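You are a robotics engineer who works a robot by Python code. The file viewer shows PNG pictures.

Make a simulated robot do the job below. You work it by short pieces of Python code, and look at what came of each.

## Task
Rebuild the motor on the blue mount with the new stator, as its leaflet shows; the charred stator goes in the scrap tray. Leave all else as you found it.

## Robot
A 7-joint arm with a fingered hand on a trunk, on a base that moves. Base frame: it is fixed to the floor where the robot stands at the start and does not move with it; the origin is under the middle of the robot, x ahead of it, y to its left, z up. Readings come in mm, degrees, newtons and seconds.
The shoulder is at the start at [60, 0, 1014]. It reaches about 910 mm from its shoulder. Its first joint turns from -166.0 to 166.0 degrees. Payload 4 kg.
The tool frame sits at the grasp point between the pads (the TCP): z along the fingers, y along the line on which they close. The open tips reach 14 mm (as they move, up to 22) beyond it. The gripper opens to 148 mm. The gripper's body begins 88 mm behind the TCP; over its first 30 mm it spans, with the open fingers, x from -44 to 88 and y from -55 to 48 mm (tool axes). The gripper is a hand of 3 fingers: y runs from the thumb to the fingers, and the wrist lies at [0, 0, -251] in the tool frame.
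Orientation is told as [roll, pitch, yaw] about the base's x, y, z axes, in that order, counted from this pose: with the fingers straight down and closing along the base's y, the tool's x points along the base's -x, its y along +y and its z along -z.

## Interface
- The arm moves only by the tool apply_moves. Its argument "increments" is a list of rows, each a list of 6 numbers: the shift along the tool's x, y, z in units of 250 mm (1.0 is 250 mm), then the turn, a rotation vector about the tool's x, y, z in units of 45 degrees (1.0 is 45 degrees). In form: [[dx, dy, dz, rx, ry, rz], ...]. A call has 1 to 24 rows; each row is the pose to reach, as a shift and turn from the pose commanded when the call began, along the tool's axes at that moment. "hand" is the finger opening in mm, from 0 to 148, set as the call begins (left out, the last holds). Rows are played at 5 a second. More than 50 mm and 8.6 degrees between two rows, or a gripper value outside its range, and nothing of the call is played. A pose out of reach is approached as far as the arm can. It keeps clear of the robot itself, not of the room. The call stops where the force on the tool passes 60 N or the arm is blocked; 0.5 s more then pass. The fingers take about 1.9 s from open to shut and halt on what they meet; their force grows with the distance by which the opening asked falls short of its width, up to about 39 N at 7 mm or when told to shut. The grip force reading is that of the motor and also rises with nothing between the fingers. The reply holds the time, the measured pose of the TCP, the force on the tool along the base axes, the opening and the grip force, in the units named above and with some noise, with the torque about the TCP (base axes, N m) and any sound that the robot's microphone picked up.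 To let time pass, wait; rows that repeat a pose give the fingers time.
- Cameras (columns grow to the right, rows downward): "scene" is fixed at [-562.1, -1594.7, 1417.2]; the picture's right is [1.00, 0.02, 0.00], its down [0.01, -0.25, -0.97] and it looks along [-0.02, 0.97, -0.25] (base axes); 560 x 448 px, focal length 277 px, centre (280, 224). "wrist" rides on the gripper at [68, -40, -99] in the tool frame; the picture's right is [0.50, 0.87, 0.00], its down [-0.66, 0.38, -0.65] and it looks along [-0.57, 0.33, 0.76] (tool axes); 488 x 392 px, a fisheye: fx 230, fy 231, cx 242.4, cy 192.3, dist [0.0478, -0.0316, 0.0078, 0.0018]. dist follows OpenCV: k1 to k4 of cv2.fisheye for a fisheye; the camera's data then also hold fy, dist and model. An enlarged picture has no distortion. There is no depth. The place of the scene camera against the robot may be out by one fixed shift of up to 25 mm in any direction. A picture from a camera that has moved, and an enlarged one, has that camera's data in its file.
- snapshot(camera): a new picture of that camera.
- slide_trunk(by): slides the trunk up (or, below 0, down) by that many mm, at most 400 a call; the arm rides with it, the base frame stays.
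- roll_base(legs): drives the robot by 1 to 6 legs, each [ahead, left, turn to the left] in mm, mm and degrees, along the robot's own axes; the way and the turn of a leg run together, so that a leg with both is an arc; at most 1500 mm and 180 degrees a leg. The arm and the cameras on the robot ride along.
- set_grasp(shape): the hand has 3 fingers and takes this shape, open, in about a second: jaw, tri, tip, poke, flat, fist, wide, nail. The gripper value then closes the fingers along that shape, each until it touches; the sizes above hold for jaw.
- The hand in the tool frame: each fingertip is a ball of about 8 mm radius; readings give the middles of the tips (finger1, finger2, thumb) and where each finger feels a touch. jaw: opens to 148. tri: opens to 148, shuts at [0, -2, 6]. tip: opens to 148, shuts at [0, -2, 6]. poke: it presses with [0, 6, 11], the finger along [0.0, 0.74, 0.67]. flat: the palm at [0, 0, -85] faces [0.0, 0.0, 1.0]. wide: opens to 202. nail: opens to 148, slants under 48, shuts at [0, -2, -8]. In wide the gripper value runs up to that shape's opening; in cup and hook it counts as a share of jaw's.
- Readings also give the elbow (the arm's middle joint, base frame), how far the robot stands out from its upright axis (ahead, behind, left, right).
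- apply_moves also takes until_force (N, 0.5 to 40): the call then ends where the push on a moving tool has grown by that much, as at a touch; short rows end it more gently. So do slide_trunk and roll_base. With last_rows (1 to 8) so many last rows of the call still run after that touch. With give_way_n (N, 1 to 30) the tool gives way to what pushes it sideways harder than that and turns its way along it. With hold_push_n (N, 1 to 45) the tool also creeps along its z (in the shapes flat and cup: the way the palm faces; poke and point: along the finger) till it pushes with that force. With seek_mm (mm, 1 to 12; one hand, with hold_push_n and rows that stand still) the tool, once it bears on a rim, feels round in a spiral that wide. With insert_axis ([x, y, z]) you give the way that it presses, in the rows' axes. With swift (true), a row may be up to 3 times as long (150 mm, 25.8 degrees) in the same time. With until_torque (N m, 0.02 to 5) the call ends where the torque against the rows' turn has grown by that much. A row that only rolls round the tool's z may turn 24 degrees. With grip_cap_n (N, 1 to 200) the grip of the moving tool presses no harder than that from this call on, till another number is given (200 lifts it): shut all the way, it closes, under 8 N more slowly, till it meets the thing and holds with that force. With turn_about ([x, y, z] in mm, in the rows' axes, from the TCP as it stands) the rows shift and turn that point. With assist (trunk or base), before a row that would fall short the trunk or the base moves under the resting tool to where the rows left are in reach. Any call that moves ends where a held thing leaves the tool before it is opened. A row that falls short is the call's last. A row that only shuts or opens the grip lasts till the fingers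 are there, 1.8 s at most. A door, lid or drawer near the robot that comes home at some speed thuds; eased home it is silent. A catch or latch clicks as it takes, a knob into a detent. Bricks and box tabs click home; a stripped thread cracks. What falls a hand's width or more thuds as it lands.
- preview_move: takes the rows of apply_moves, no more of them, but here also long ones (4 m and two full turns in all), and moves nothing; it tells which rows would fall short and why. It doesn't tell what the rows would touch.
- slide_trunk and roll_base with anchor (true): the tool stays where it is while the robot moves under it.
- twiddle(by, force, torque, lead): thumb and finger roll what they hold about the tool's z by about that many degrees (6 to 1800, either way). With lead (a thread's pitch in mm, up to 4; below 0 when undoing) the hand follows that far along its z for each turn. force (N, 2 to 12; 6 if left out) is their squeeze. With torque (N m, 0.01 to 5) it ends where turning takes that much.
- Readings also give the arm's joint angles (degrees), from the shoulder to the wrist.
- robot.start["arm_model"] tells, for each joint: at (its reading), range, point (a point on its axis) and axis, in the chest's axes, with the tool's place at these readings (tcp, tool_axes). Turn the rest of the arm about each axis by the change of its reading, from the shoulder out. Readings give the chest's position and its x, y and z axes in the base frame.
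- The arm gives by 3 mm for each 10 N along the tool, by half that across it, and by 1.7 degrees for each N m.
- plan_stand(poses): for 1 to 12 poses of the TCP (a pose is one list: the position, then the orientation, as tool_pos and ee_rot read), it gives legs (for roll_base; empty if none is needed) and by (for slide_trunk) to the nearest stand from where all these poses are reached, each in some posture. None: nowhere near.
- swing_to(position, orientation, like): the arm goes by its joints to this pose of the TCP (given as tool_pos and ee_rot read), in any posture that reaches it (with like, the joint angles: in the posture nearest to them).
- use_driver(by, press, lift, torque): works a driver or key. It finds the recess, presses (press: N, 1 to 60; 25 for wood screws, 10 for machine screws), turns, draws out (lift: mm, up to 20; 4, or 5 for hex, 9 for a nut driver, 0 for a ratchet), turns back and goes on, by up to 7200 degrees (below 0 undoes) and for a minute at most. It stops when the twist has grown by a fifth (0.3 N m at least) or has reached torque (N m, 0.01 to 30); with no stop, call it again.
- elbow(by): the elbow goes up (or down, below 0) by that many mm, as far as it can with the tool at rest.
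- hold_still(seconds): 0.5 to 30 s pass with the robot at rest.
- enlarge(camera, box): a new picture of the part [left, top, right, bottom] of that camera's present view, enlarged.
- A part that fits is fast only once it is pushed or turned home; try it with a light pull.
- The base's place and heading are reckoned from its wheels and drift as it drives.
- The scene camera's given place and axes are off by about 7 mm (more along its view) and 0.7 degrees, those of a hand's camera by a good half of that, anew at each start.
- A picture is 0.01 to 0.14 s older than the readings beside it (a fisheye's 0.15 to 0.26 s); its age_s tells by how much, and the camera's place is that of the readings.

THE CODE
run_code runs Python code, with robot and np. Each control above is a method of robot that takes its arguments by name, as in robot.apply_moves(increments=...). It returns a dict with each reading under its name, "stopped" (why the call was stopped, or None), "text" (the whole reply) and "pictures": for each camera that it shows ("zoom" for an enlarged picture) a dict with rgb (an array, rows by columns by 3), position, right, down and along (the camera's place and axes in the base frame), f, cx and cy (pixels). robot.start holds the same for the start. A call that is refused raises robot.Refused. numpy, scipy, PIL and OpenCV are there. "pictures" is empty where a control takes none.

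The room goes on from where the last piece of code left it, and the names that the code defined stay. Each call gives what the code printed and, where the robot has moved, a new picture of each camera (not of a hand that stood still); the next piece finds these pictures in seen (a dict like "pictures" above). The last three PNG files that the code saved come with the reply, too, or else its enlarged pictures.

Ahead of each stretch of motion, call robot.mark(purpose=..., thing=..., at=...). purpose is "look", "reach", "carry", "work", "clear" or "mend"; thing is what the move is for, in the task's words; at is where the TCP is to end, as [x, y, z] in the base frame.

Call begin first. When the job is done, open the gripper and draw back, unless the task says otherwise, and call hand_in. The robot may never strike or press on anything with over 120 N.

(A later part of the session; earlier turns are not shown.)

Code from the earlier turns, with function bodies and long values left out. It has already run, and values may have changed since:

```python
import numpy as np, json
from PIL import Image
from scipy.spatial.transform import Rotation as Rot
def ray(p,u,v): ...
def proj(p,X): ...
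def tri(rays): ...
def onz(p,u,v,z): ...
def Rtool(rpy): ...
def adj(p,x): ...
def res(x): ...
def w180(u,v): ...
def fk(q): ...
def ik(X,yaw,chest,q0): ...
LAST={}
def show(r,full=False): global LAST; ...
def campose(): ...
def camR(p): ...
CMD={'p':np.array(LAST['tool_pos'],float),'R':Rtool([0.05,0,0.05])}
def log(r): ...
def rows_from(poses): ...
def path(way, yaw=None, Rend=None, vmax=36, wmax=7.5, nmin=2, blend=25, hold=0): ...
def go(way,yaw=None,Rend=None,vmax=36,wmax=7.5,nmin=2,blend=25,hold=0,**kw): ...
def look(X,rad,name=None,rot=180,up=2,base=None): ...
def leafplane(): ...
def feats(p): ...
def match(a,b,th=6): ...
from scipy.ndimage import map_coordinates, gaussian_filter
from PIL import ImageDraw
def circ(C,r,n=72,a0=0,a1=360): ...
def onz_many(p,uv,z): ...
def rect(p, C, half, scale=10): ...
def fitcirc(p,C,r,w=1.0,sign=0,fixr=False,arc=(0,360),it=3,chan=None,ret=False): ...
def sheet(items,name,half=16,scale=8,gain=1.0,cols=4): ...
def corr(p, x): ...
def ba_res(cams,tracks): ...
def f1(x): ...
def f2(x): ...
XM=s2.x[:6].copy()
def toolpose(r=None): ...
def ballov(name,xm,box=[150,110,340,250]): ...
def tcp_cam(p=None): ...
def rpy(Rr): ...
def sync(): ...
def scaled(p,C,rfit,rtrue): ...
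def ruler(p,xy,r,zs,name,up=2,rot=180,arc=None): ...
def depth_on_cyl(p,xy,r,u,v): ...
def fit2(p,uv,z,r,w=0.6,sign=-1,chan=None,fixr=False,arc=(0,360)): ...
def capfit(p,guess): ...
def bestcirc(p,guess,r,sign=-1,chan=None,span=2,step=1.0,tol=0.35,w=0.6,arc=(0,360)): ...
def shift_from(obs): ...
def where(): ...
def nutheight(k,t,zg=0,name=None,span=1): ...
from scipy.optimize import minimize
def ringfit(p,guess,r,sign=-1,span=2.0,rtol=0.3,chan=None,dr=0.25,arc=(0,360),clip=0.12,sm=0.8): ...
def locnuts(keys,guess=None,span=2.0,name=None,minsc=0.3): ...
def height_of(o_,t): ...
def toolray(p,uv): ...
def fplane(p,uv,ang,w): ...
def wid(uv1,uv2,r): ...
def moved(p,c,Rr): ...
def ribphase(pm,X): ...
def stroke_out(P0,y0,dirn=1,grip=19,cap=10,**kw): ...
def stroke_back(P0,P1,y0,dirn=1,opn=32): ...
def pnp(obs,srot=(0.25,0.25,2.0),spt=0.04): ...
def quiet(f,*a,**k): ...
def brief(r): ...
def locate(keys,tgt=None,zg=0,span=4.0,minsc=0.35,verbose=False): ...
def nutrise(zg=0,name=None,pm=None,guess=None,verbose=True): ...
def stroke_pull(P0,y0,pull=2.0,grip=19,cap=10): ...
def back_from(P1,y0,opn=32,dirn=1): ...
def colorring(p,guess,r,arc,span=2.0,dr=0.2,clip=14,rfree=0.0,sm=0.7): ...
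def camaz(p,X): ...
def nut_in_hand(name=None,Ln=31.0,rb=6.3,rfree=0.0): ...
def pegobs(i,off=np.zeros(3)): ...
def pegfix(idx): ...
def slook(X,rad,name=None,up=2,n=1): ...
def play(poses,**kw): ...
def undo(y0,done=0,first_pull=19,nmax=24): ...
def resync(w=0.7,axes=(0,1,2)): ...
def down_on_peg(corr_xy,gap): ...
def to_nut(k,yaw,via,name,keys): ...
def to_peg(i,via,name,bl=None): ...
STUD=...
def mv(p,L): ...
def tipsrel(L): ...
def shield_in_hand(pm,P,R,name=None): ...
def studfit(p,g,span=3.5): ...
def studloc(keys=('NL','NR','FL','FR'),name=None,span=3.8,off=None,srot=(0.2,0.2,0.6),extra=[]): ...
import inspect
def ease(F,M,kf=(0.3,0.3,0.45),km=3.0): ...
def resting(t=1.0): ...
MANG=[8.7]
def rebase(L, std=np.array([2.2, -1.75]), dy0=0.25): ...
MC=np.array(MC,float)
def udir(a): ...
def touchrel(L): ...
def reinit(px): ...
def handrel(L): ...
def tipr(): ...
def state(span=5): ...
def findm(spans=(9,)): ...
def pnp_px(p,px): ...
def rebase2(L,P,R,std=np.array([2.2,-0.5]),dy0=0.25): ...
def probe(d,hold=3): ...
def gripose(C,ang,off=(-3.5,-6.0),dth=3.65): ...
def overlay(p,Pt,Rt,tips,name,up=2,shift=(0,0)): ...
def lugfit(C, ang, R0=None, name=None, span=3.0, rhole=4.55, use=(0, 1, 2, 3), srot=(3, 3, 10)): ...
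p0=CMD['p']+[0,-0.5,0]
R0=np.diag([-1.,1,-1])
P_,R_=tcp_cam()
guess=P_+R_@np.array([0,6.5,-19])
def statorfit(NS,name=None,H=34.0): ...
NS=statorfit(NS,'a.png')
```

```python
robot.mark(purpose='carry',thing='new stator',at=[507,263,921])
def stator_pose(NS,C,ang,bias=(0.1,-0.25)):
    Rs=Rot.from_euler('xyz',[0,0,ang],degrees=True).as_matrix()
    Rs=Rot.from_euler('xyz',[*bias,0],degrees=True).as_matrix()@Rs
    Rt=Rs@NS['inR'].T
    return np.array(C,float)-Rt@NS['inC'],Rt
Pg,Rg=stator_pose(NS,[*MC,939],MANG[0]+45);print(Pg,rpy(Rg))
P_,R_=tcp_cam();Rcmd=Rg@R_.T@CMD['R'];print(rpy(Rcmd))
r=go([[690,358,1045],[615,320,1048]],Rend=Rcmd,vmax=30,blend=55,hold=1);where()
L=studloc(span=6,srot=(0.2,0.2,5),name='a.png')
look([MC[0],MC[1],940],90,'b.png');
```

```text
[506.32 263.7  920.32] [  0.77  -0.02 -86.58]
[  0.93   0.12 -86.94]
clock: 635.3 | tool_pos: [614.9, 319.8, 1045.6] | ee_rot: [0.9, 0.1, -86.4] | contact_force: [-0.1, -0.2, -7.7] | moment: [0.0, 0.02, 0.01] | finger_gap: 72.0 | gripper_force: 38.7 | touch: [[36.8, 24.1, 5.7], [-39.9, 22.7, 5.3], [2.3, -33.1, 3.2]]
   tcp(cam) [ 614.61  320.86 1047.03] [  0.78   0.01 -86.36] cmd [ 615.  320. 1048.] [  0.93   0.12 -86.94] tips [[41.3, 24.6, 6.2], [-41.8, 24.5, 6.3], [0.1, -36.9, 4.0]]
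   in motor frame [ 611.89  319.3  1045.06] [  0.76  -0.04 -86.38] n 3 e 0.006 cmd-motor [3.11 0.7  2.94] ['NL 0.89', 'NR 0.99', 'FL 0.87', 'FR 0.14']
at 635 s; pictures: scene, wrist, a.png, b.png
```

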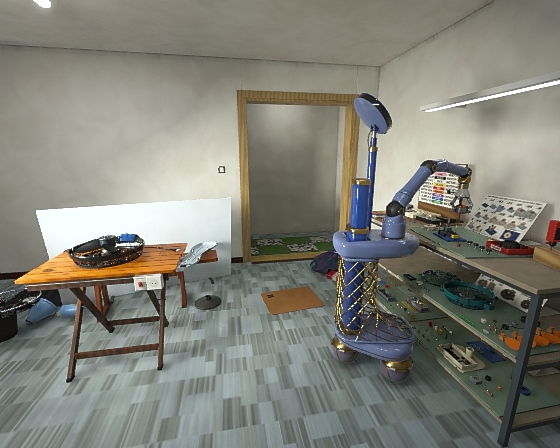

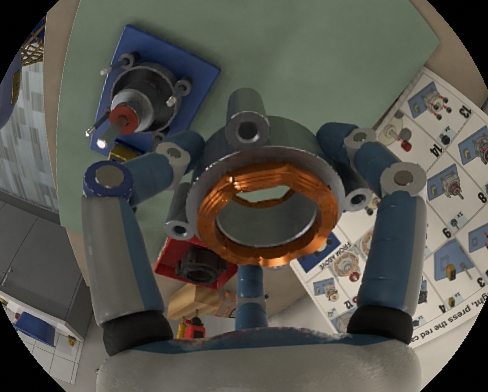

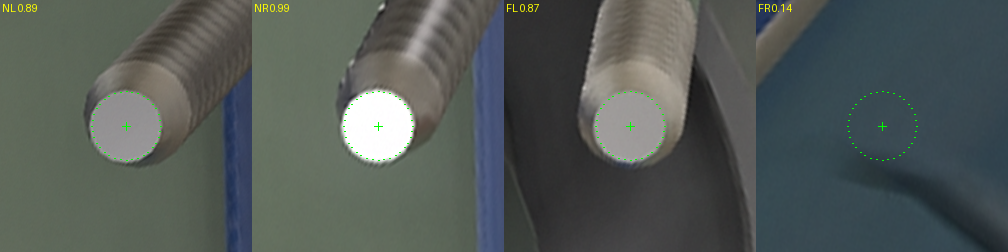

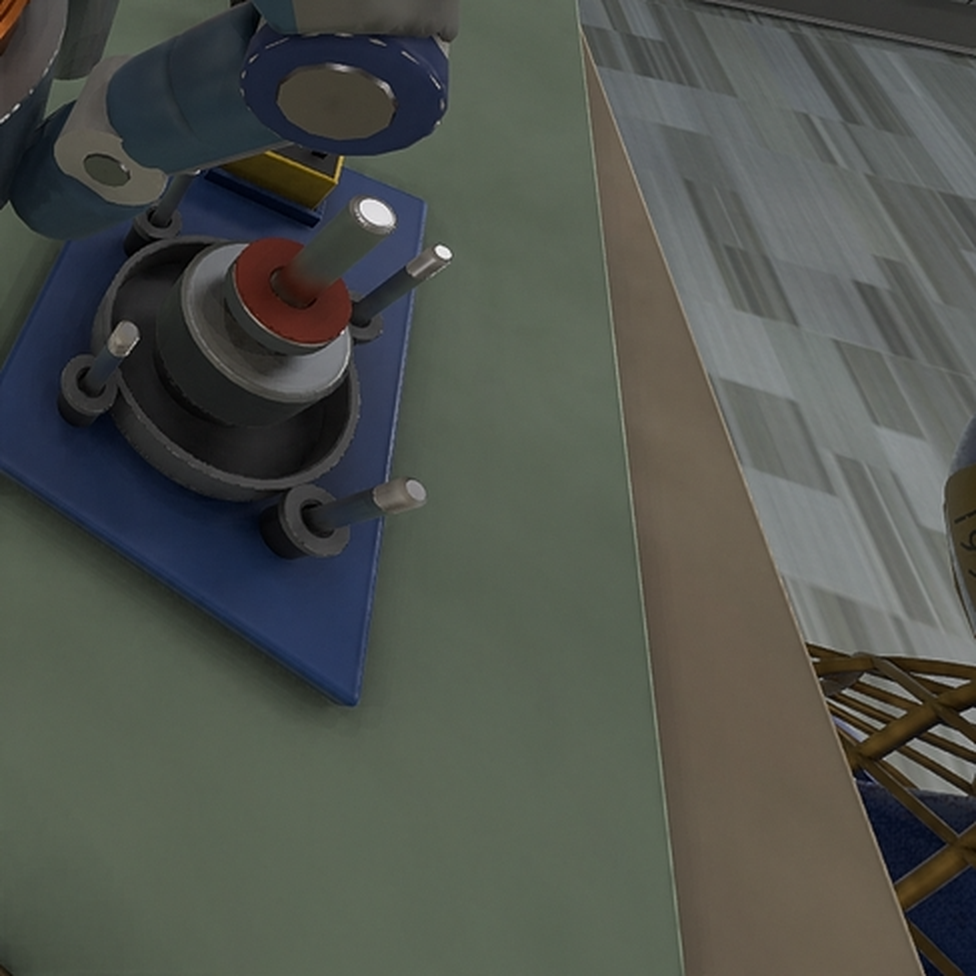

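```python
LH=L;CMDH=CMD['p'].copy();CMDHR=CMD['R'].copy()
items=[]
for nm,z,rr,rad in (('top',1000,(4,5),14),('washer',957.5,(5,14.7),24),('core',939,(21.3,22.3),34)):
    g=np.r_[MC,z];pm=mv(corr(look(g+np.array([2.7,1.5,2]),rad),XM),L);items.append((nm,pm,g,rr))
sheet(items,'a.png',half=26,scale=9,gain=1.2)
P_,R_=tcp_cam()
NS=statorfit(dict(C=P_+R_@NS['inC'],R=R_@NS['inR']),'b.png')
Pg,Rg=stator_pose(NS,[*MC,939],MANG[0]+45);print(Pg,rpy(Rg),rpy(L['R']))
```

```text
stator top [ 623.42  320.53 1065.82] [ 0.25  0.04 46.26] in tool [ -0.89   9.03 -18.67] score 6.66
[505.6  263.47 920.14] [  1.23  -0.06 -86.31] [  0.76  -0.04 -86.38]
at 635 s; pictures: a.png, b.png
```

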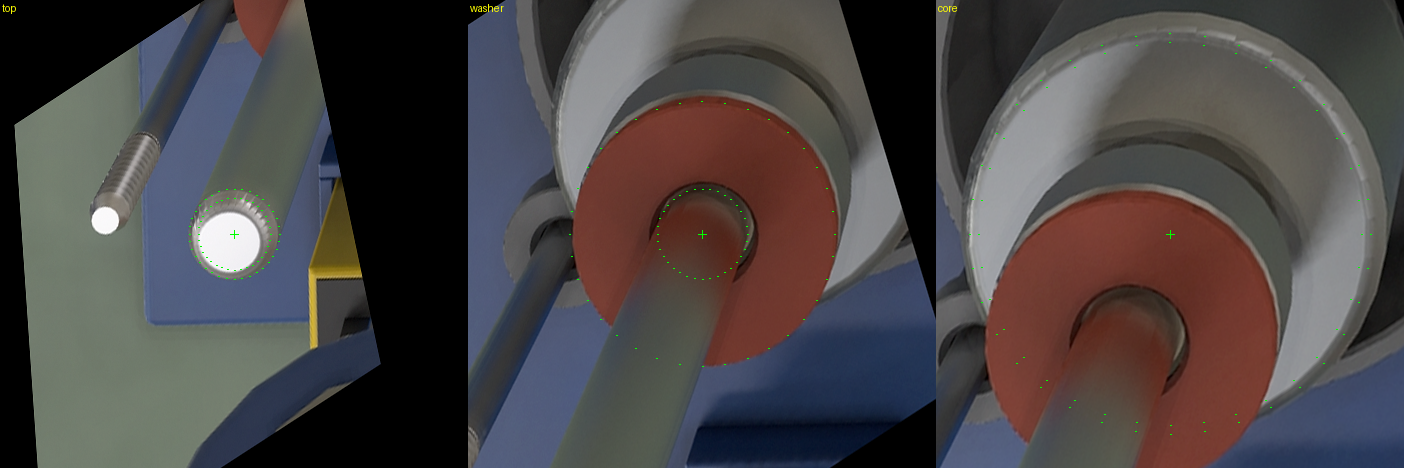

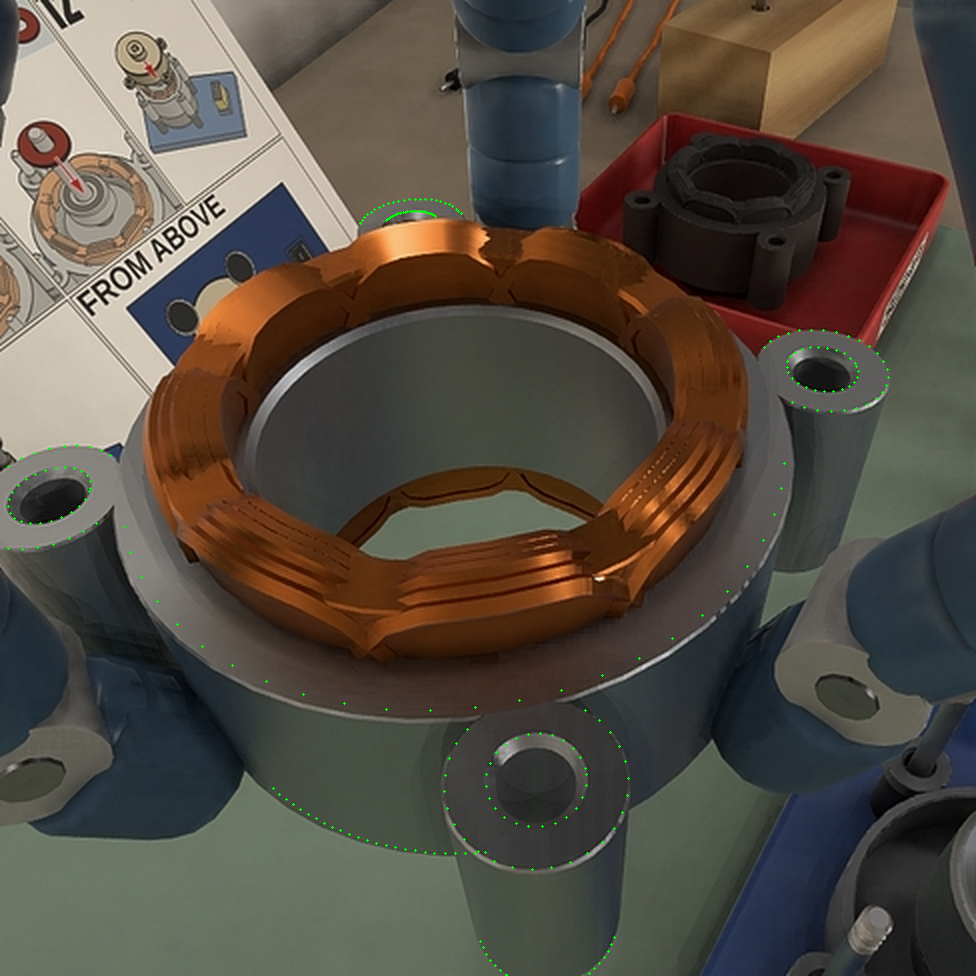

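```python
offH=CMDH-LH['P'];Rcmd=Rg@LH['R'].T@CMDHR
t=Pg+offH+[-0.4,0,0]
r=go([[t[0],t[1],1048],[t[0],t[1],988]],Rend=Rcmd,vmax=26,blend=20,hold=1);where()
P_,R_=tcp_cam()
NS=statorfit(dict(C=P_+R_@NS['inC'],R=R_@NS['inR']))
look([MC[0]-20,MC[1]+20,940],80,'b.png');
sA=slook([515,262,965],80,'c.png',n=3);
```

```text
clock: 637.7 | tool_pos: [507.7, 261.6, 985.6] | ee_rot: [1.2, 0.3, -86.3] | contact_force: [-0.1, -0.2, -8.6] | moment: [0.01, 0.06, 0.0] | finger_gap: 71.9 | gripper_force: 38.4 | touch: [[37.0, 23.4, 6.0], [-38.4, 22.9, 6.3], [1.5, -32.0, 5.1]]
   tcp(cam) [509.32 263.91 984.27] [  1.03   0.22 -86.27] cmd [508.31 264.17 988.  ] [  1.4    0.1  -86.87] tips [[41.3, 24.6, 6.2], [-41.8, 24.5, 6.3], [0.1, -36.9, 4.0]]
   stator top [ 518.04  263.71 1003.  ] [ 0.02 -0.31 46.14] in tool [ -0.69   9.02 -18.58] score 6.82
at 638 s; pictures: scene, wrist, b.png, c.png
```

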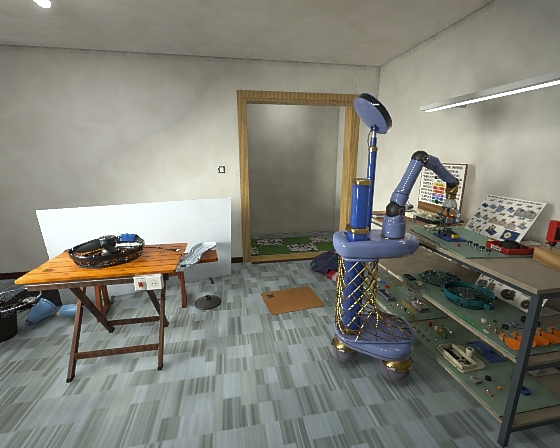

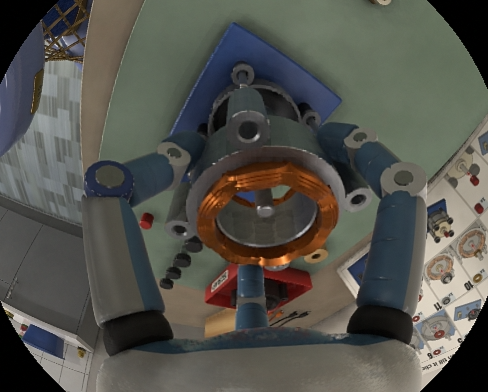

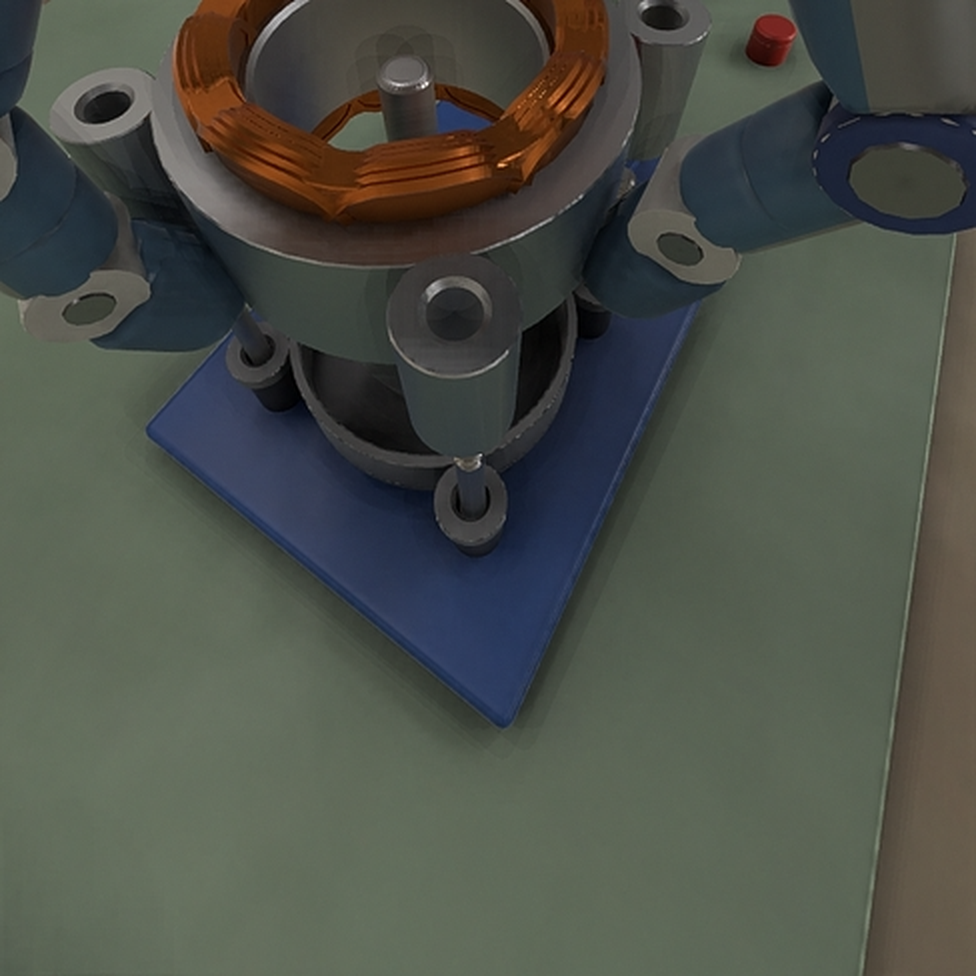

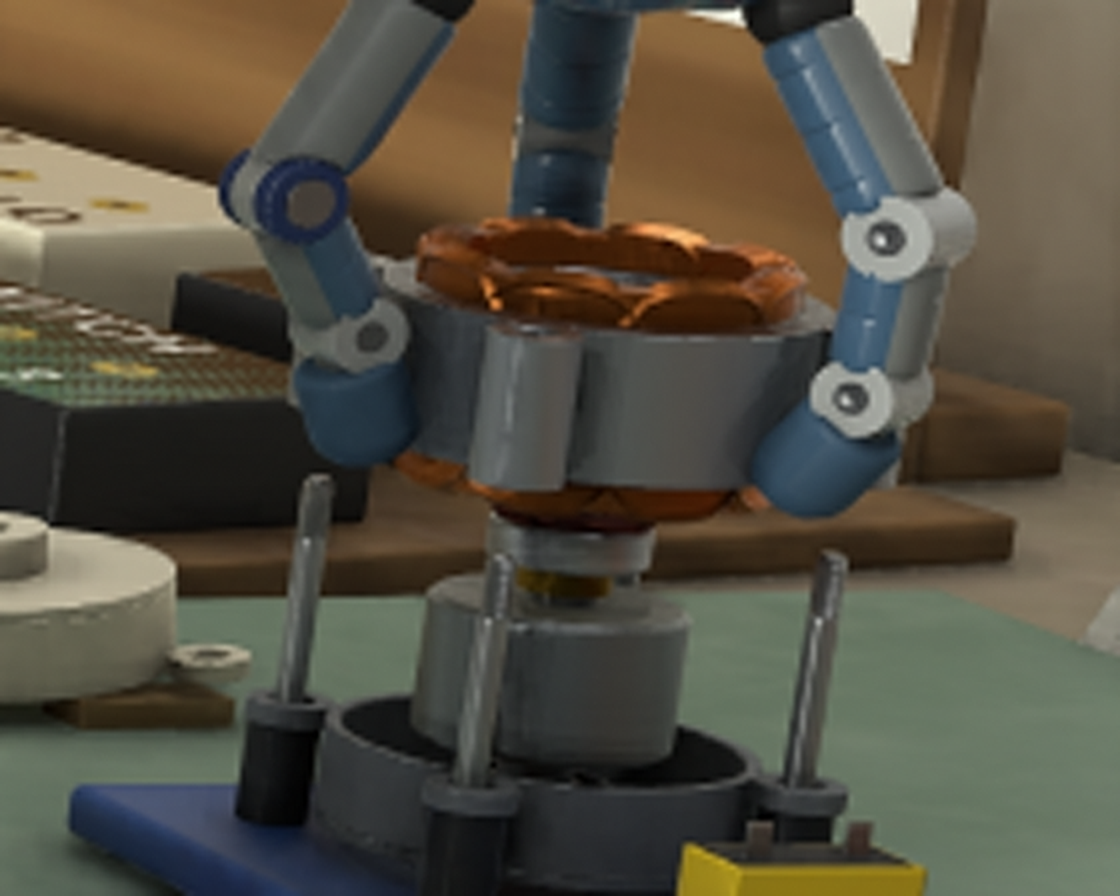

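```python
Cs=NS['C'];items=[]
zo=-0.3   # reading frame against motor frame
lugs={k:Cs+48.1*udir(NS['ang']+90*i) for i,k in enumerate(('FL','NL','NR','FR'))}
for nm,g,rr,rad in (('shaft',np.r_[Cs[:2],1000.6+zo],(4,),14),('NL905',np.r_[lugs['NL'][:2],905+zo],(2.6,8.3),18),('FL905',np.r_[lugs['FL'][:2],905+zo],(2.6,8.3),18),('NRtop',np.r_[lugs['NR'][:2],956.3+zo],(1.9,2.6),12)):
    items.append((nm,corr(look(g,rad),XM),g,rr))
sheet(items,'a.png',half=12,scale=16,gain=1.5,cols=2)
print(Cs,lugs,MC,STUD)
```

```text
[ 518.04  263.71 1003.  ] {'FL': array([ 551.36,  298.39, 1003.  ]), 'NL': array([ 483.35,  297.04, 1003.  ]), 'NR': array([ 484.71,  229.03, 1003.  ]), 'FR': array([ 552.72,  230.38, 1003.  ])} [514.26 263.16] {'FL': array([547.49, 297.94, 956.3 ]), 'NL': array([479.48, 296.38, 956.3 ]), 'NR': array([481.04, 228.38, 956.3 ]), 'FR': array([549.04, 229.93, 956.3 ])}
at 638 s; pictures: a.png
```

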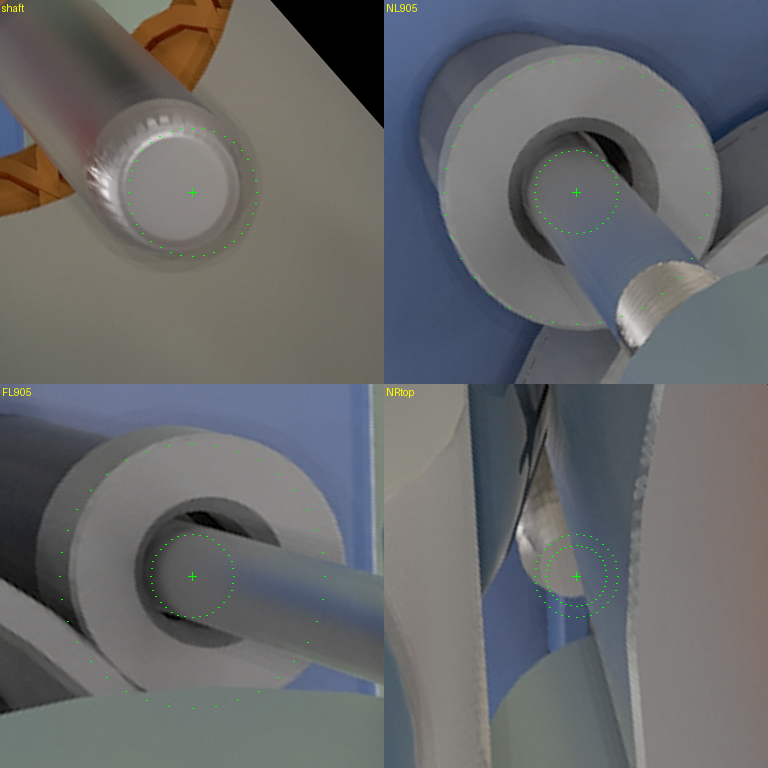

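```python
t=CMD['p']+[-0.4,0.3,0]
r=go([[t[0],t[1],981],[t[0],t[1],918]],vmax=5,blend=3,until_force=5);tipr()
zc=r['tool_pos'][2];print(zc,CMD['p'])
if r['stopped'] and zc<924:
    robot.mark(purpose='clear',thing='new stator',at=[t[0],t[1],1030])
    r=go(CMD['p'],hold=1,hand=108);tipr()
where()
sA=slook([515,262,935],80,'c.png',n=2);
look([MC[0],MC[1],940],85,'b.png');
```

```text
clock: 640.3 | tool_pos: [510.0, 264.0, 949.1] | ee_rot: [1.2, 0.3, -86.3] | contact_force: [2.0, -1.6, -8.6] | moment: [-0.02, 0.05, 0.1] | finger_gap: 67.3 | gripper_force: 39.2 | touch: [[37.7, 22.2, 5.2], [-37.9, 23.3, 5.1], [0.2, -31.9, 4.1]] | stopped in row 11: the force on the tool changed by as much as was asked; the commanded pose now lies on the row's line, as far along as the tool got
   tips r [45.4, 46.0, 35.1] z [5.5, 5.1, 3.8]
949.1 [507.91 264.47 950.15]
   tcp(cam) [509.95 263.48 948.81] [  1.19   0.28 -86.21] cmd [507.91 264.47 950.15] [  1.4    0.1  -86.87] tips [[39.5, 22.3, 5.5], [-38.9, 24.6, 5.1], [0.0, -35.1, 3.8]]
at 640 s; pictures: scene, wrist, c.png, b.png
```

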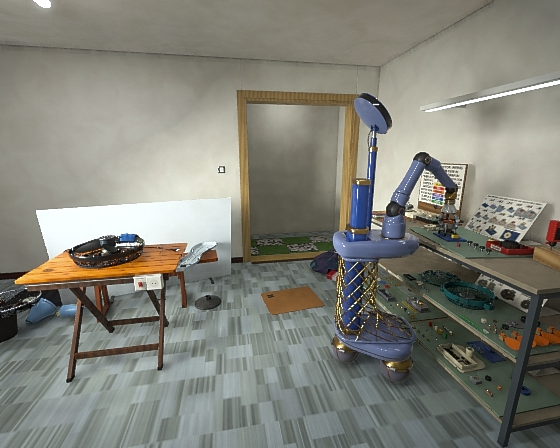

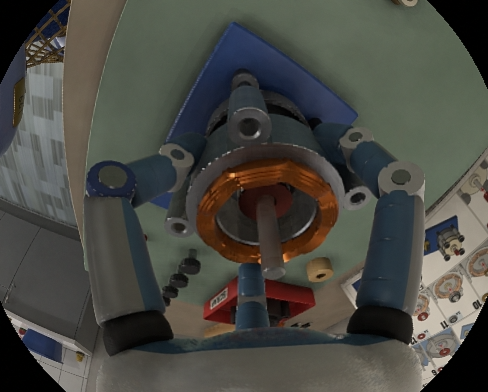

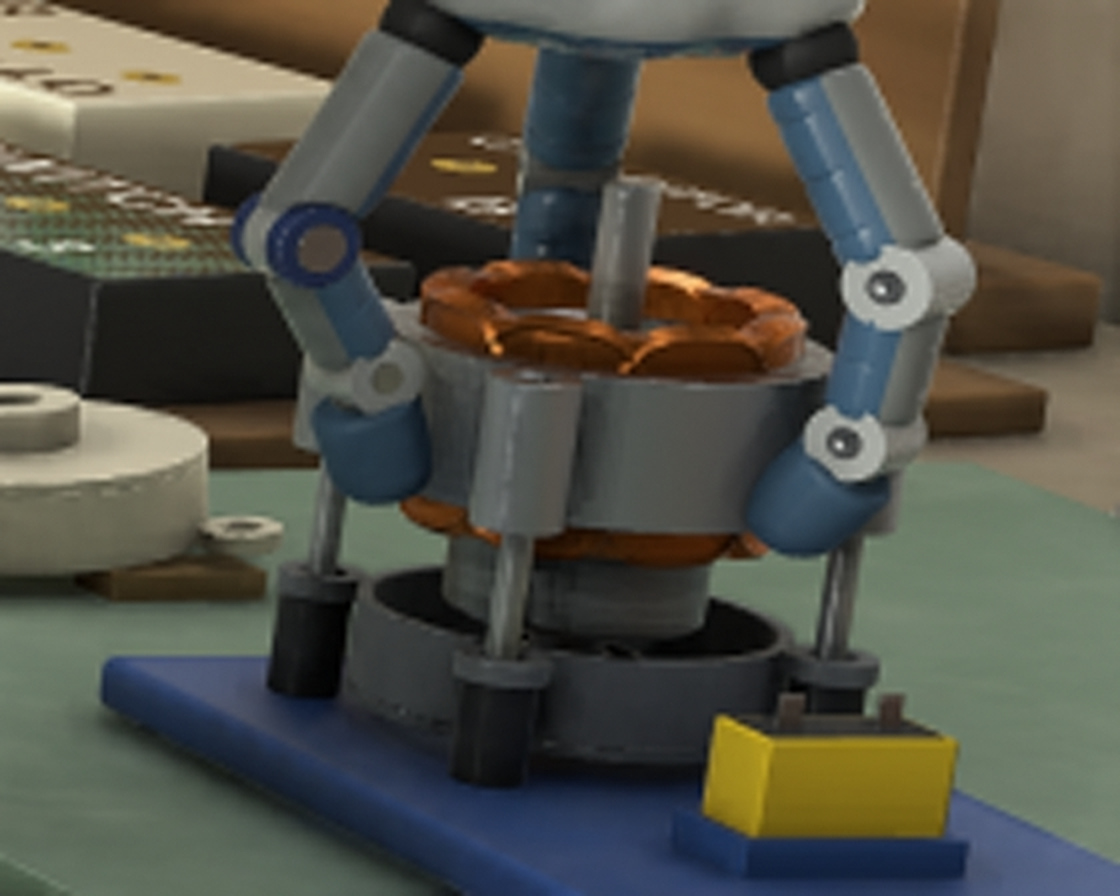

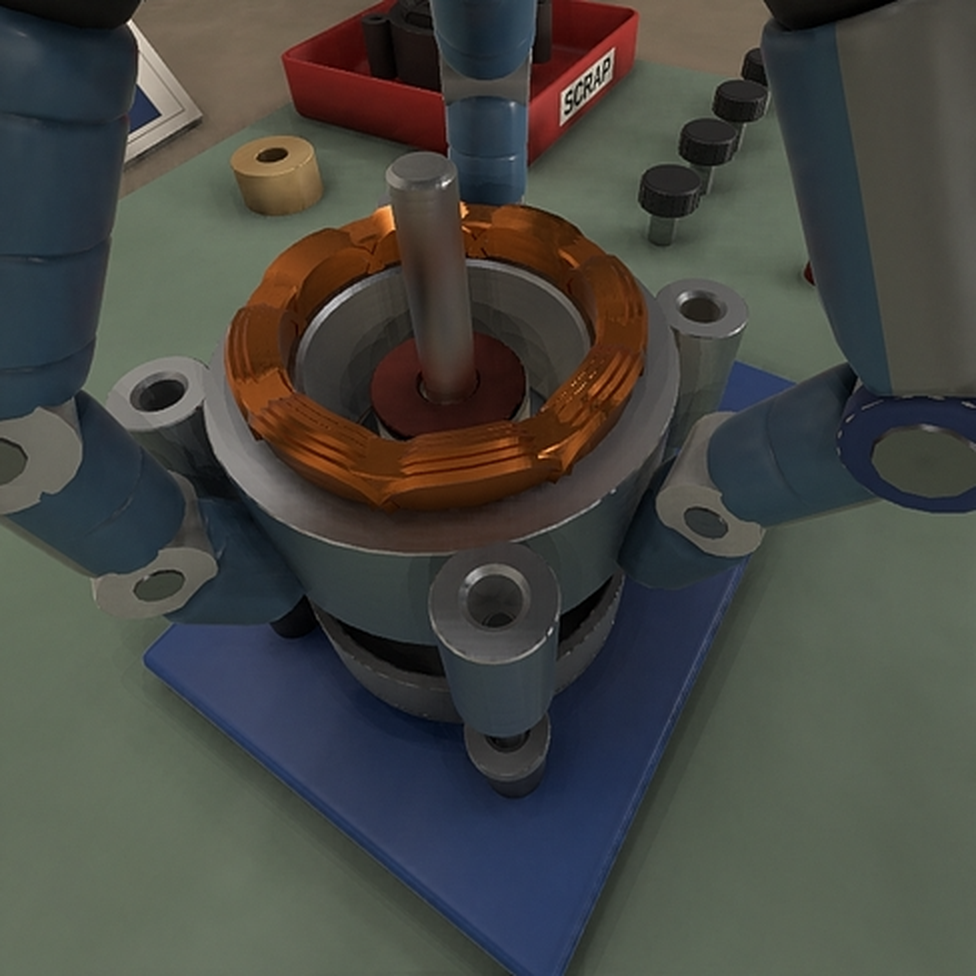

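```python
import inspect
p=look([514,263,950],70,'a.png')
where()
```

```text
   tcp(cam) [509.95 263.48 948.81] [  1.19   0.28 -86.21] cmd [507.91 264.47 950.15] [  1.4    0.1  -86.87] tips [[39.5, 22.3, 5.5], [-38.9, 24.6, 5.1], [0.0, -35.1, 3.8]]
at 640 s; pictures: a.png
```

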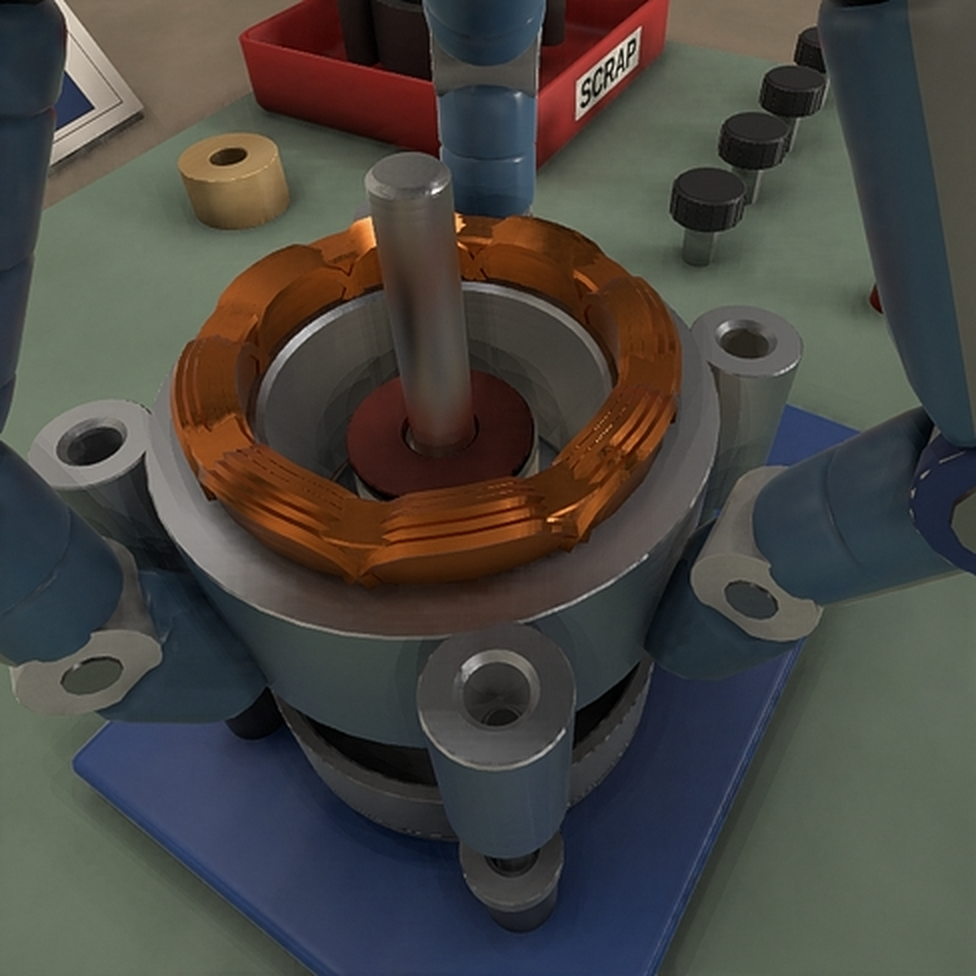

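```python
robot.mark(purpose='carry',thing='new stator',at=[510,263.5,921])
P0=CMD['p'].copy()
r=go([P0[0],P0[1],921.3],vmax=6,nmin=6,until_force=11)
print(r['stopped'],r['force'],r['tool_pos'],CMD['p'])
if r['tool_pos'][2]<924.5:
    robot.mark(purpose='clear',thing='new stator',at=[510,263.5,922])
    r=play([(CMD['p'],CMD['R'])]*4,hand=108)
where()
p=look([514,263,935],70,'a.png')
```

```text
clock: 642.4 | tool_pos: [506.5, 260.1, 930.8] | ee_rot: [1.1, 0.2, -85.9] | contact_force: [-5.4, -7.2, 15.2] | moment: [0.18, 0.17, 0.21] | finger_gap: 65.2 | gripper_force: 39.0 | touch: [[43.0, 20.2, 6.2], [-35.8, 14.0, 6.4], [0.8, -28.3, 2.2]] | stopped in row 7: the force on the tool changed by as much as was asked; the commanded pose now lies on the row's line, as far along as the tool got
Traceback (most recent call last):
  File "code152", line 4, in <module>
    print(r['stopped'],r['force'],r['tool_pos'],CMD['p'])
                       ~^^^^^^^^^
KeyError: 'force'
at 643 s; pictures: scene, wrist
```

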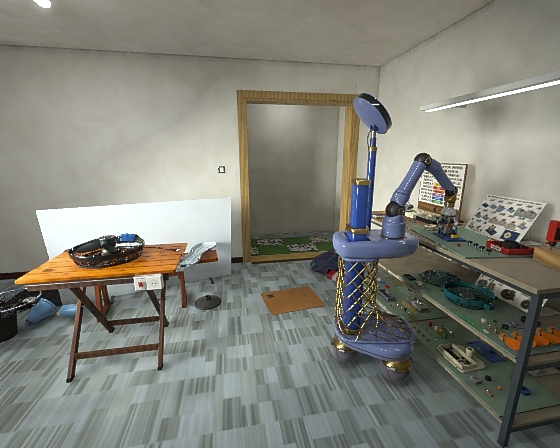

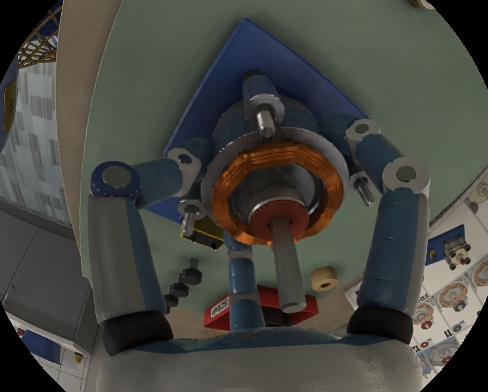

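```python
where()
p=look([514,263,930],70,'a.png')
p=look([514-34,263+34,920],30,'b.png')
print(LAST['text'])
```

```text
tcp(cam) [505.26 265.23 925.1 ] [  1.23   0.06 -85.56] cmd [507.91 264.47 931.72] [  1.4    0.1  -86.87] tips [[45.8, 20.8, 6.4], [-38.3, 13.2, 4.4], [0.3, -29.6, 1.7]]
clock: 642.4
tool_pos: [506.5, 260.1, 930.8]
ee_rot: [1.1, 0.2, -85.9]
contact_force: [-5.4, -7.2, 15.2]
moment: [0.18, 0.17, 0.21]
finger_gap: 65.2
gripper_force: 39.0
shape: jaw
fingertips: [[45.8, 20.8, 6.4], [-38.3, 13.2, 4.4], [0.3, -29.6, 1.7]]
touch: [[43.0, 20.2, 6.2], [-35.8, 14.0, 6.4], [0.8, -28.3, 2.2]]
joint angles: [-19.5, 23.6, -0.5, 109.8, 0.2, 45.5, 15.0]
elbow: [257.7, 173.2, 1378.0]
joints allow a turn about the tool's z of: [210.0, -240.0]
trunk travel left (down, up): [-518.0, 72.0]
robot x, y, heading: [35.9, 116.7, 0.3]
stands out: [517.0, 328.0, 335.0, 301.0]
chest position: [37.9, 117.7, 1082.4]
chest axes: [[1.0, 0.0025, 0.0013], [-0.0025, 1.0, 0.0009], [-0.0013, -0.0009, 1.0]]
stopped in row 7: the force on the tool changed by as much as was asked; the commanded pose now lies on the row's line, as far along as the tool got
at 645 s; pictures: a.png, b.png
```

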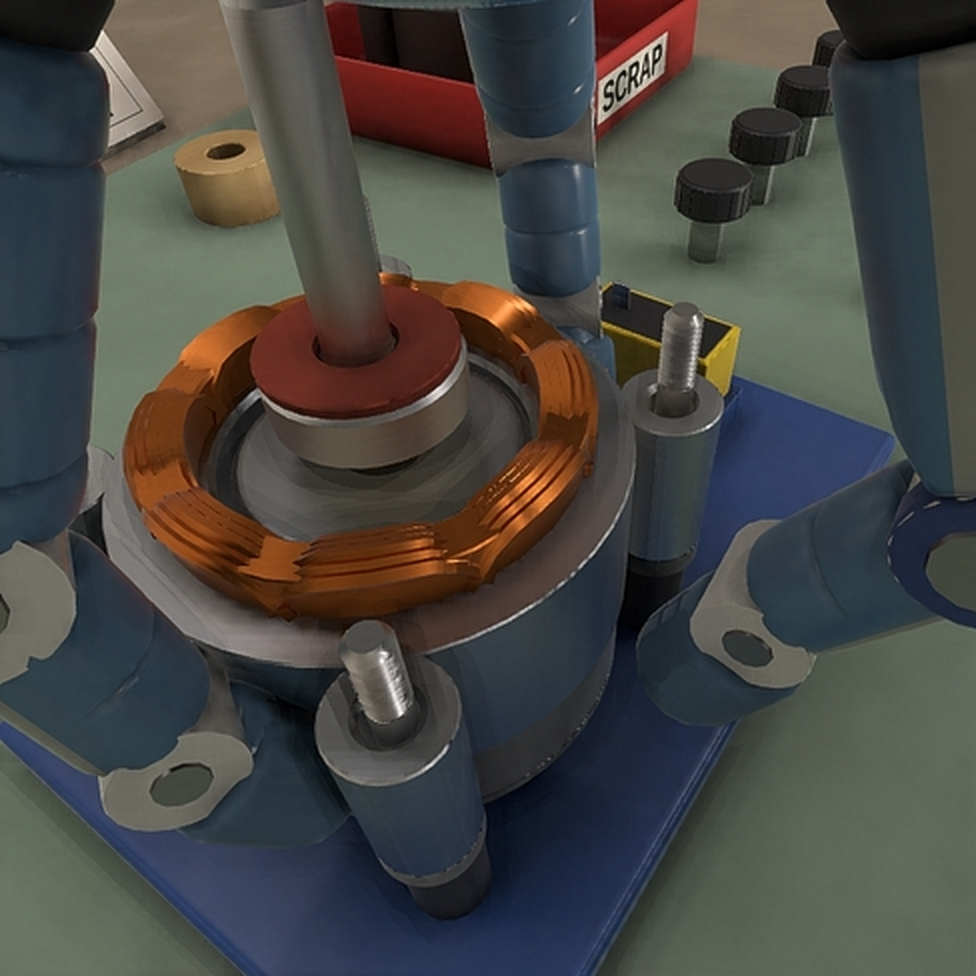

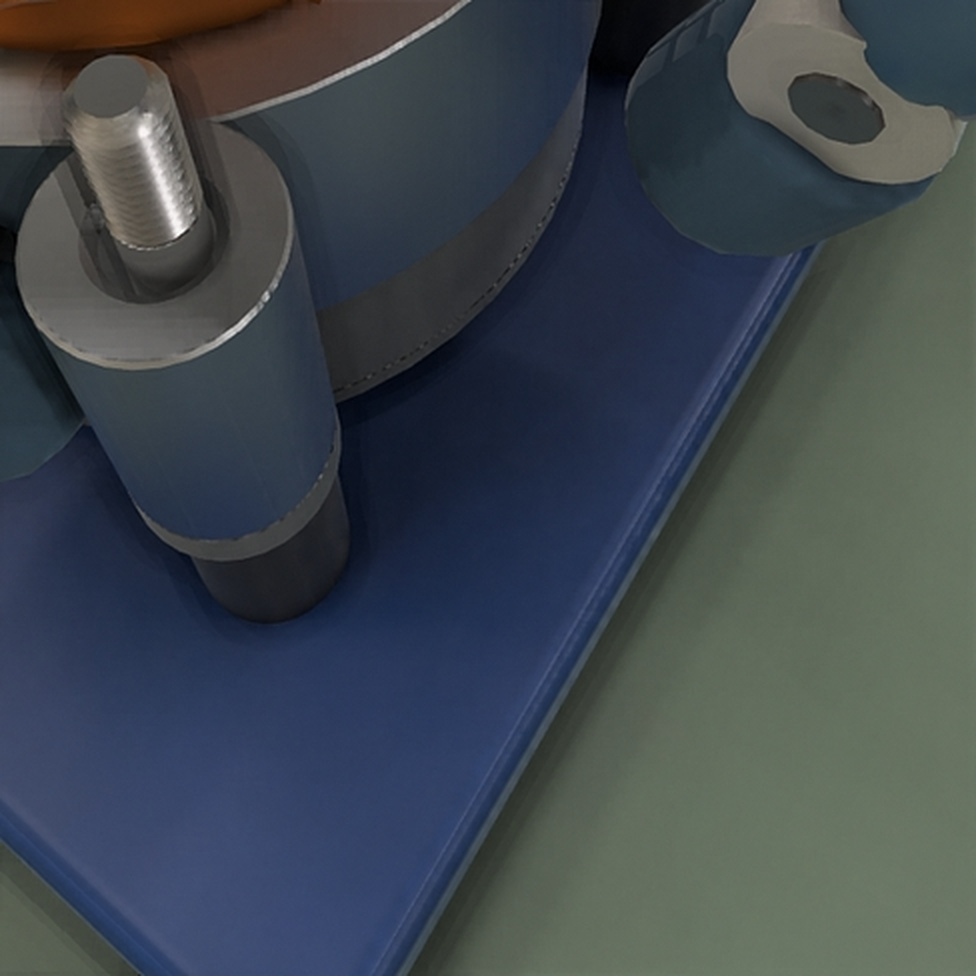

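```python
robot.mark(purpose='clear',thing='new stator',at=[508,264,931])
r=play([(CMD['p'],CMD['R'])]*4,hand=112)
where()
p=look([514,263,930],80,'a.png')
```

```text
clock: 647.2 | tool_pos: [506.4, 265.2, 924.5] | ee_rot: [1.3, 0.0, -85.7] | contact_force: [0.3, 0.3, 0.2] | mean force: [-1.5, 0.16, 0.45] | moment: [0.0, 0.01, 0.01] | finger_gap: 109.0 | gripper_force: 0.1
   tcp(cam) [507.48 266.08 923.6 ] [  1.25   0.08 -85.66] cmd [507.91 264.47 931.72] [  1.4    0.1  -86.87] tips [[55.4, 32.8, 5.6], [-54.6, 31.8, 5.8], [-1.3, -62.7, 5.9]]
at 647 s; pictures: scene, wrist, a.png
```

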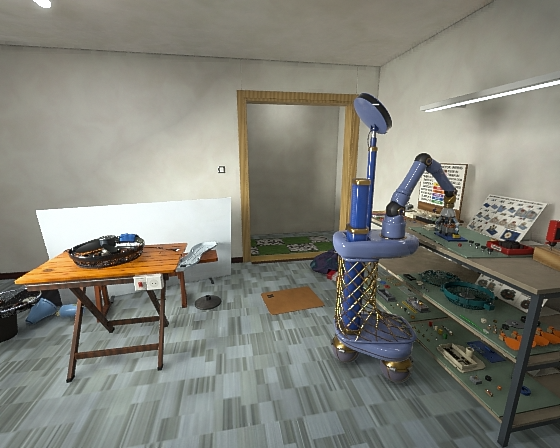

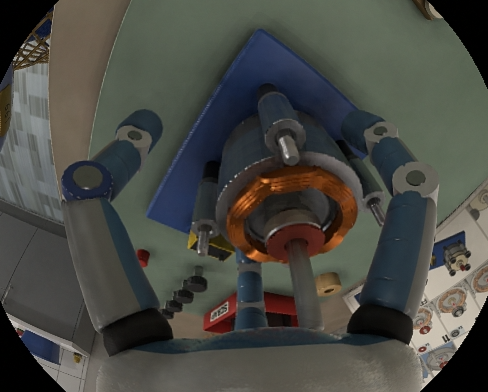

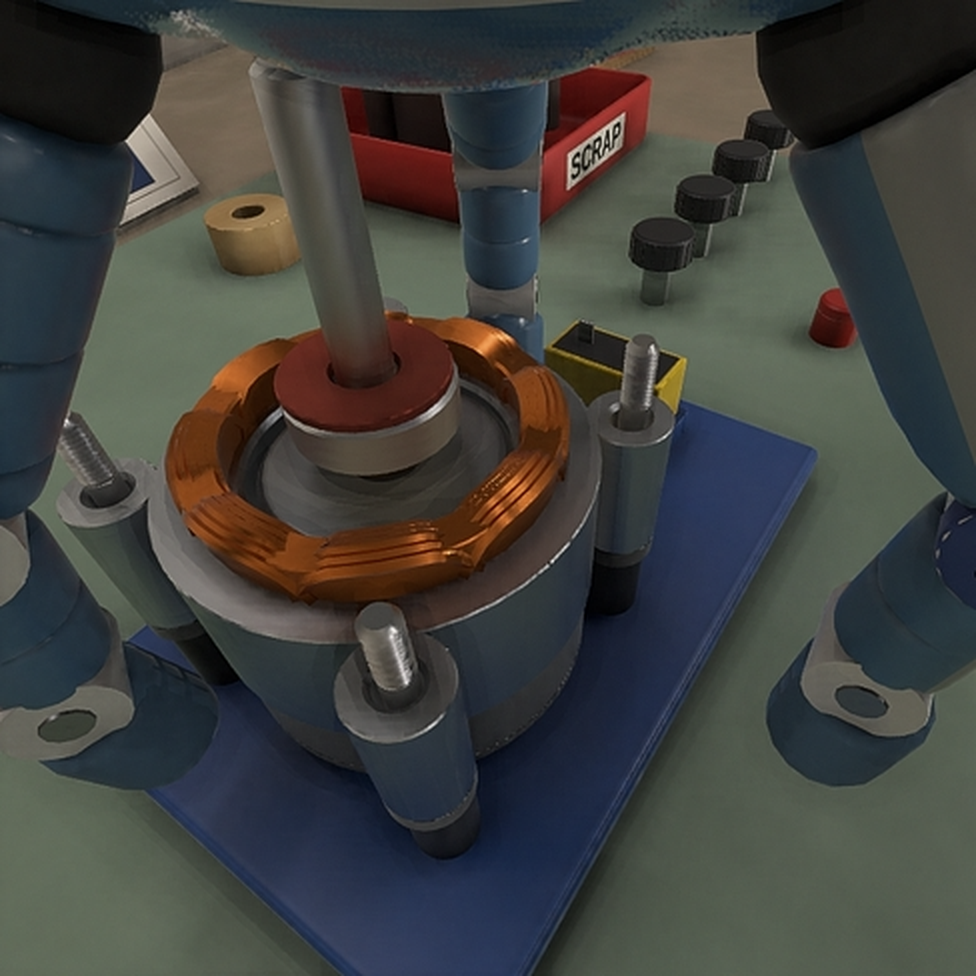

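```python
p=corr(look([514,263,930],80,'a.png'),XM)
print(p['rgb'].shape)
def px(u,v,n=976): 
    s=p['rgb'].shape[0]/n; return ((n-u)*s,(n-v)*s)
for nm,(u,v) in dict(near=(380,620),right=(642,343),left=(72,420)).items():
    print(nm,onz(p,*px(u,v),956.3))
print(STUD,MC,MANG)
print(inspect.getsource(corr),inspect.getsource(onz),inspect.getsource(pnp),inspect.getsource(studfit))
```

```text
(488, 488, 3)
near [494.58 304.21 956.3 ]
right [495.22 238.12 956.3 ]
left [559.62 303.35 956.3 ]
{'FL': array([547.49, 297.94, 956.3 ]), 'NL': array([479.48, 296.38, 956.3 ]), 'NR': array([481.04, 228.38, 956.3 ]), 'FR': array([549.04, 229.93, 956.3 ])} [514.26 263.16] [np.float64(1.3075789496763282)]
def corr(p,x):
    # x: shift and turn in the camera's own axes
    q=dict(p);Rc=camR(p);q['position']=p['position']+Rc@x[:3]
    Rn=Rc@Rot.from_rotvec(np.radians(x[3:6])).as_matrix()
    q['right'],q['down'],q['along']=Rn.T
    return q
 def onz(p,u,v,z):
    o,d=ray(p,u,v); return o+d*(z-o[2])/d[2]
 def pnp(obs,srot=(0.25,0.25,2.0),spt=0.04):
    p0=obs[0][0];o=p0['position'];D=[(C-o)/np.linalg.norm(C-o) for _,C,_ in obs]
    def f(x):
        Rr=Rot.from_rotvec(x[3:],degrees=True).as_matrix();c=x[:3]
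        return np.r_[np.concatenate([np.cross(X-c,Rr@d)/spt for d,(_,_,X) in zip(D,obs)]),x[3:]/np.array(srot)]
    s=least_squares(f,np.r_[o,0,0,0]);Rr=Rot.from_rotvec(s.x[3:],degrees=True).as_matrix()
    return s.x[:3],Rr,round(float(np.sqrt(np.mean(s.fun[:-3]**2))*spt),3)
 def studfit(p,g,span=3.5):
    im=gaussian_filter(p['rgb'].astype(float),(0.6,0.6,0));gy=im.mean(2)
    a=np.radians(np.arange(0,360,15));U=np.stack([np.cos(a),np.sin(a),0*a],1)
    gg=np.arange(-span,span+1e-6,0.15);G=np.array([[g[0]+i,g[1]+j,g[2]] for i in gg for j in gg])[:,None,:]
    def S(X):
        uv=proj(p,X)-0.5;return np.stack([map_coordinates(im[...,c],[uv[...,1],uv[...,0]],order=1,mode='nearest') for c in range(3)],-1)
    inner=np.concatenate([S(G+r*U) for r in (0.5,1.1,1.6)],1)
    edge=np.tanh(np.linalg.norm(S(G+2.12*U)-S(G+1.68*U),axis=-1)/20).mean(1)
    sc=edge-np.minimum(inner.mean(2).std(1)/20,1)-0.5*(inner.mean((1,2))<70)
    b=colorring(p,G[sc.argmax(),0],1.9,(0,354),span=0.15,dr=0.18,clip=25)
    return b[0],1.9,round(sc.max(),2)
at 647 s; pictures: a.png
```

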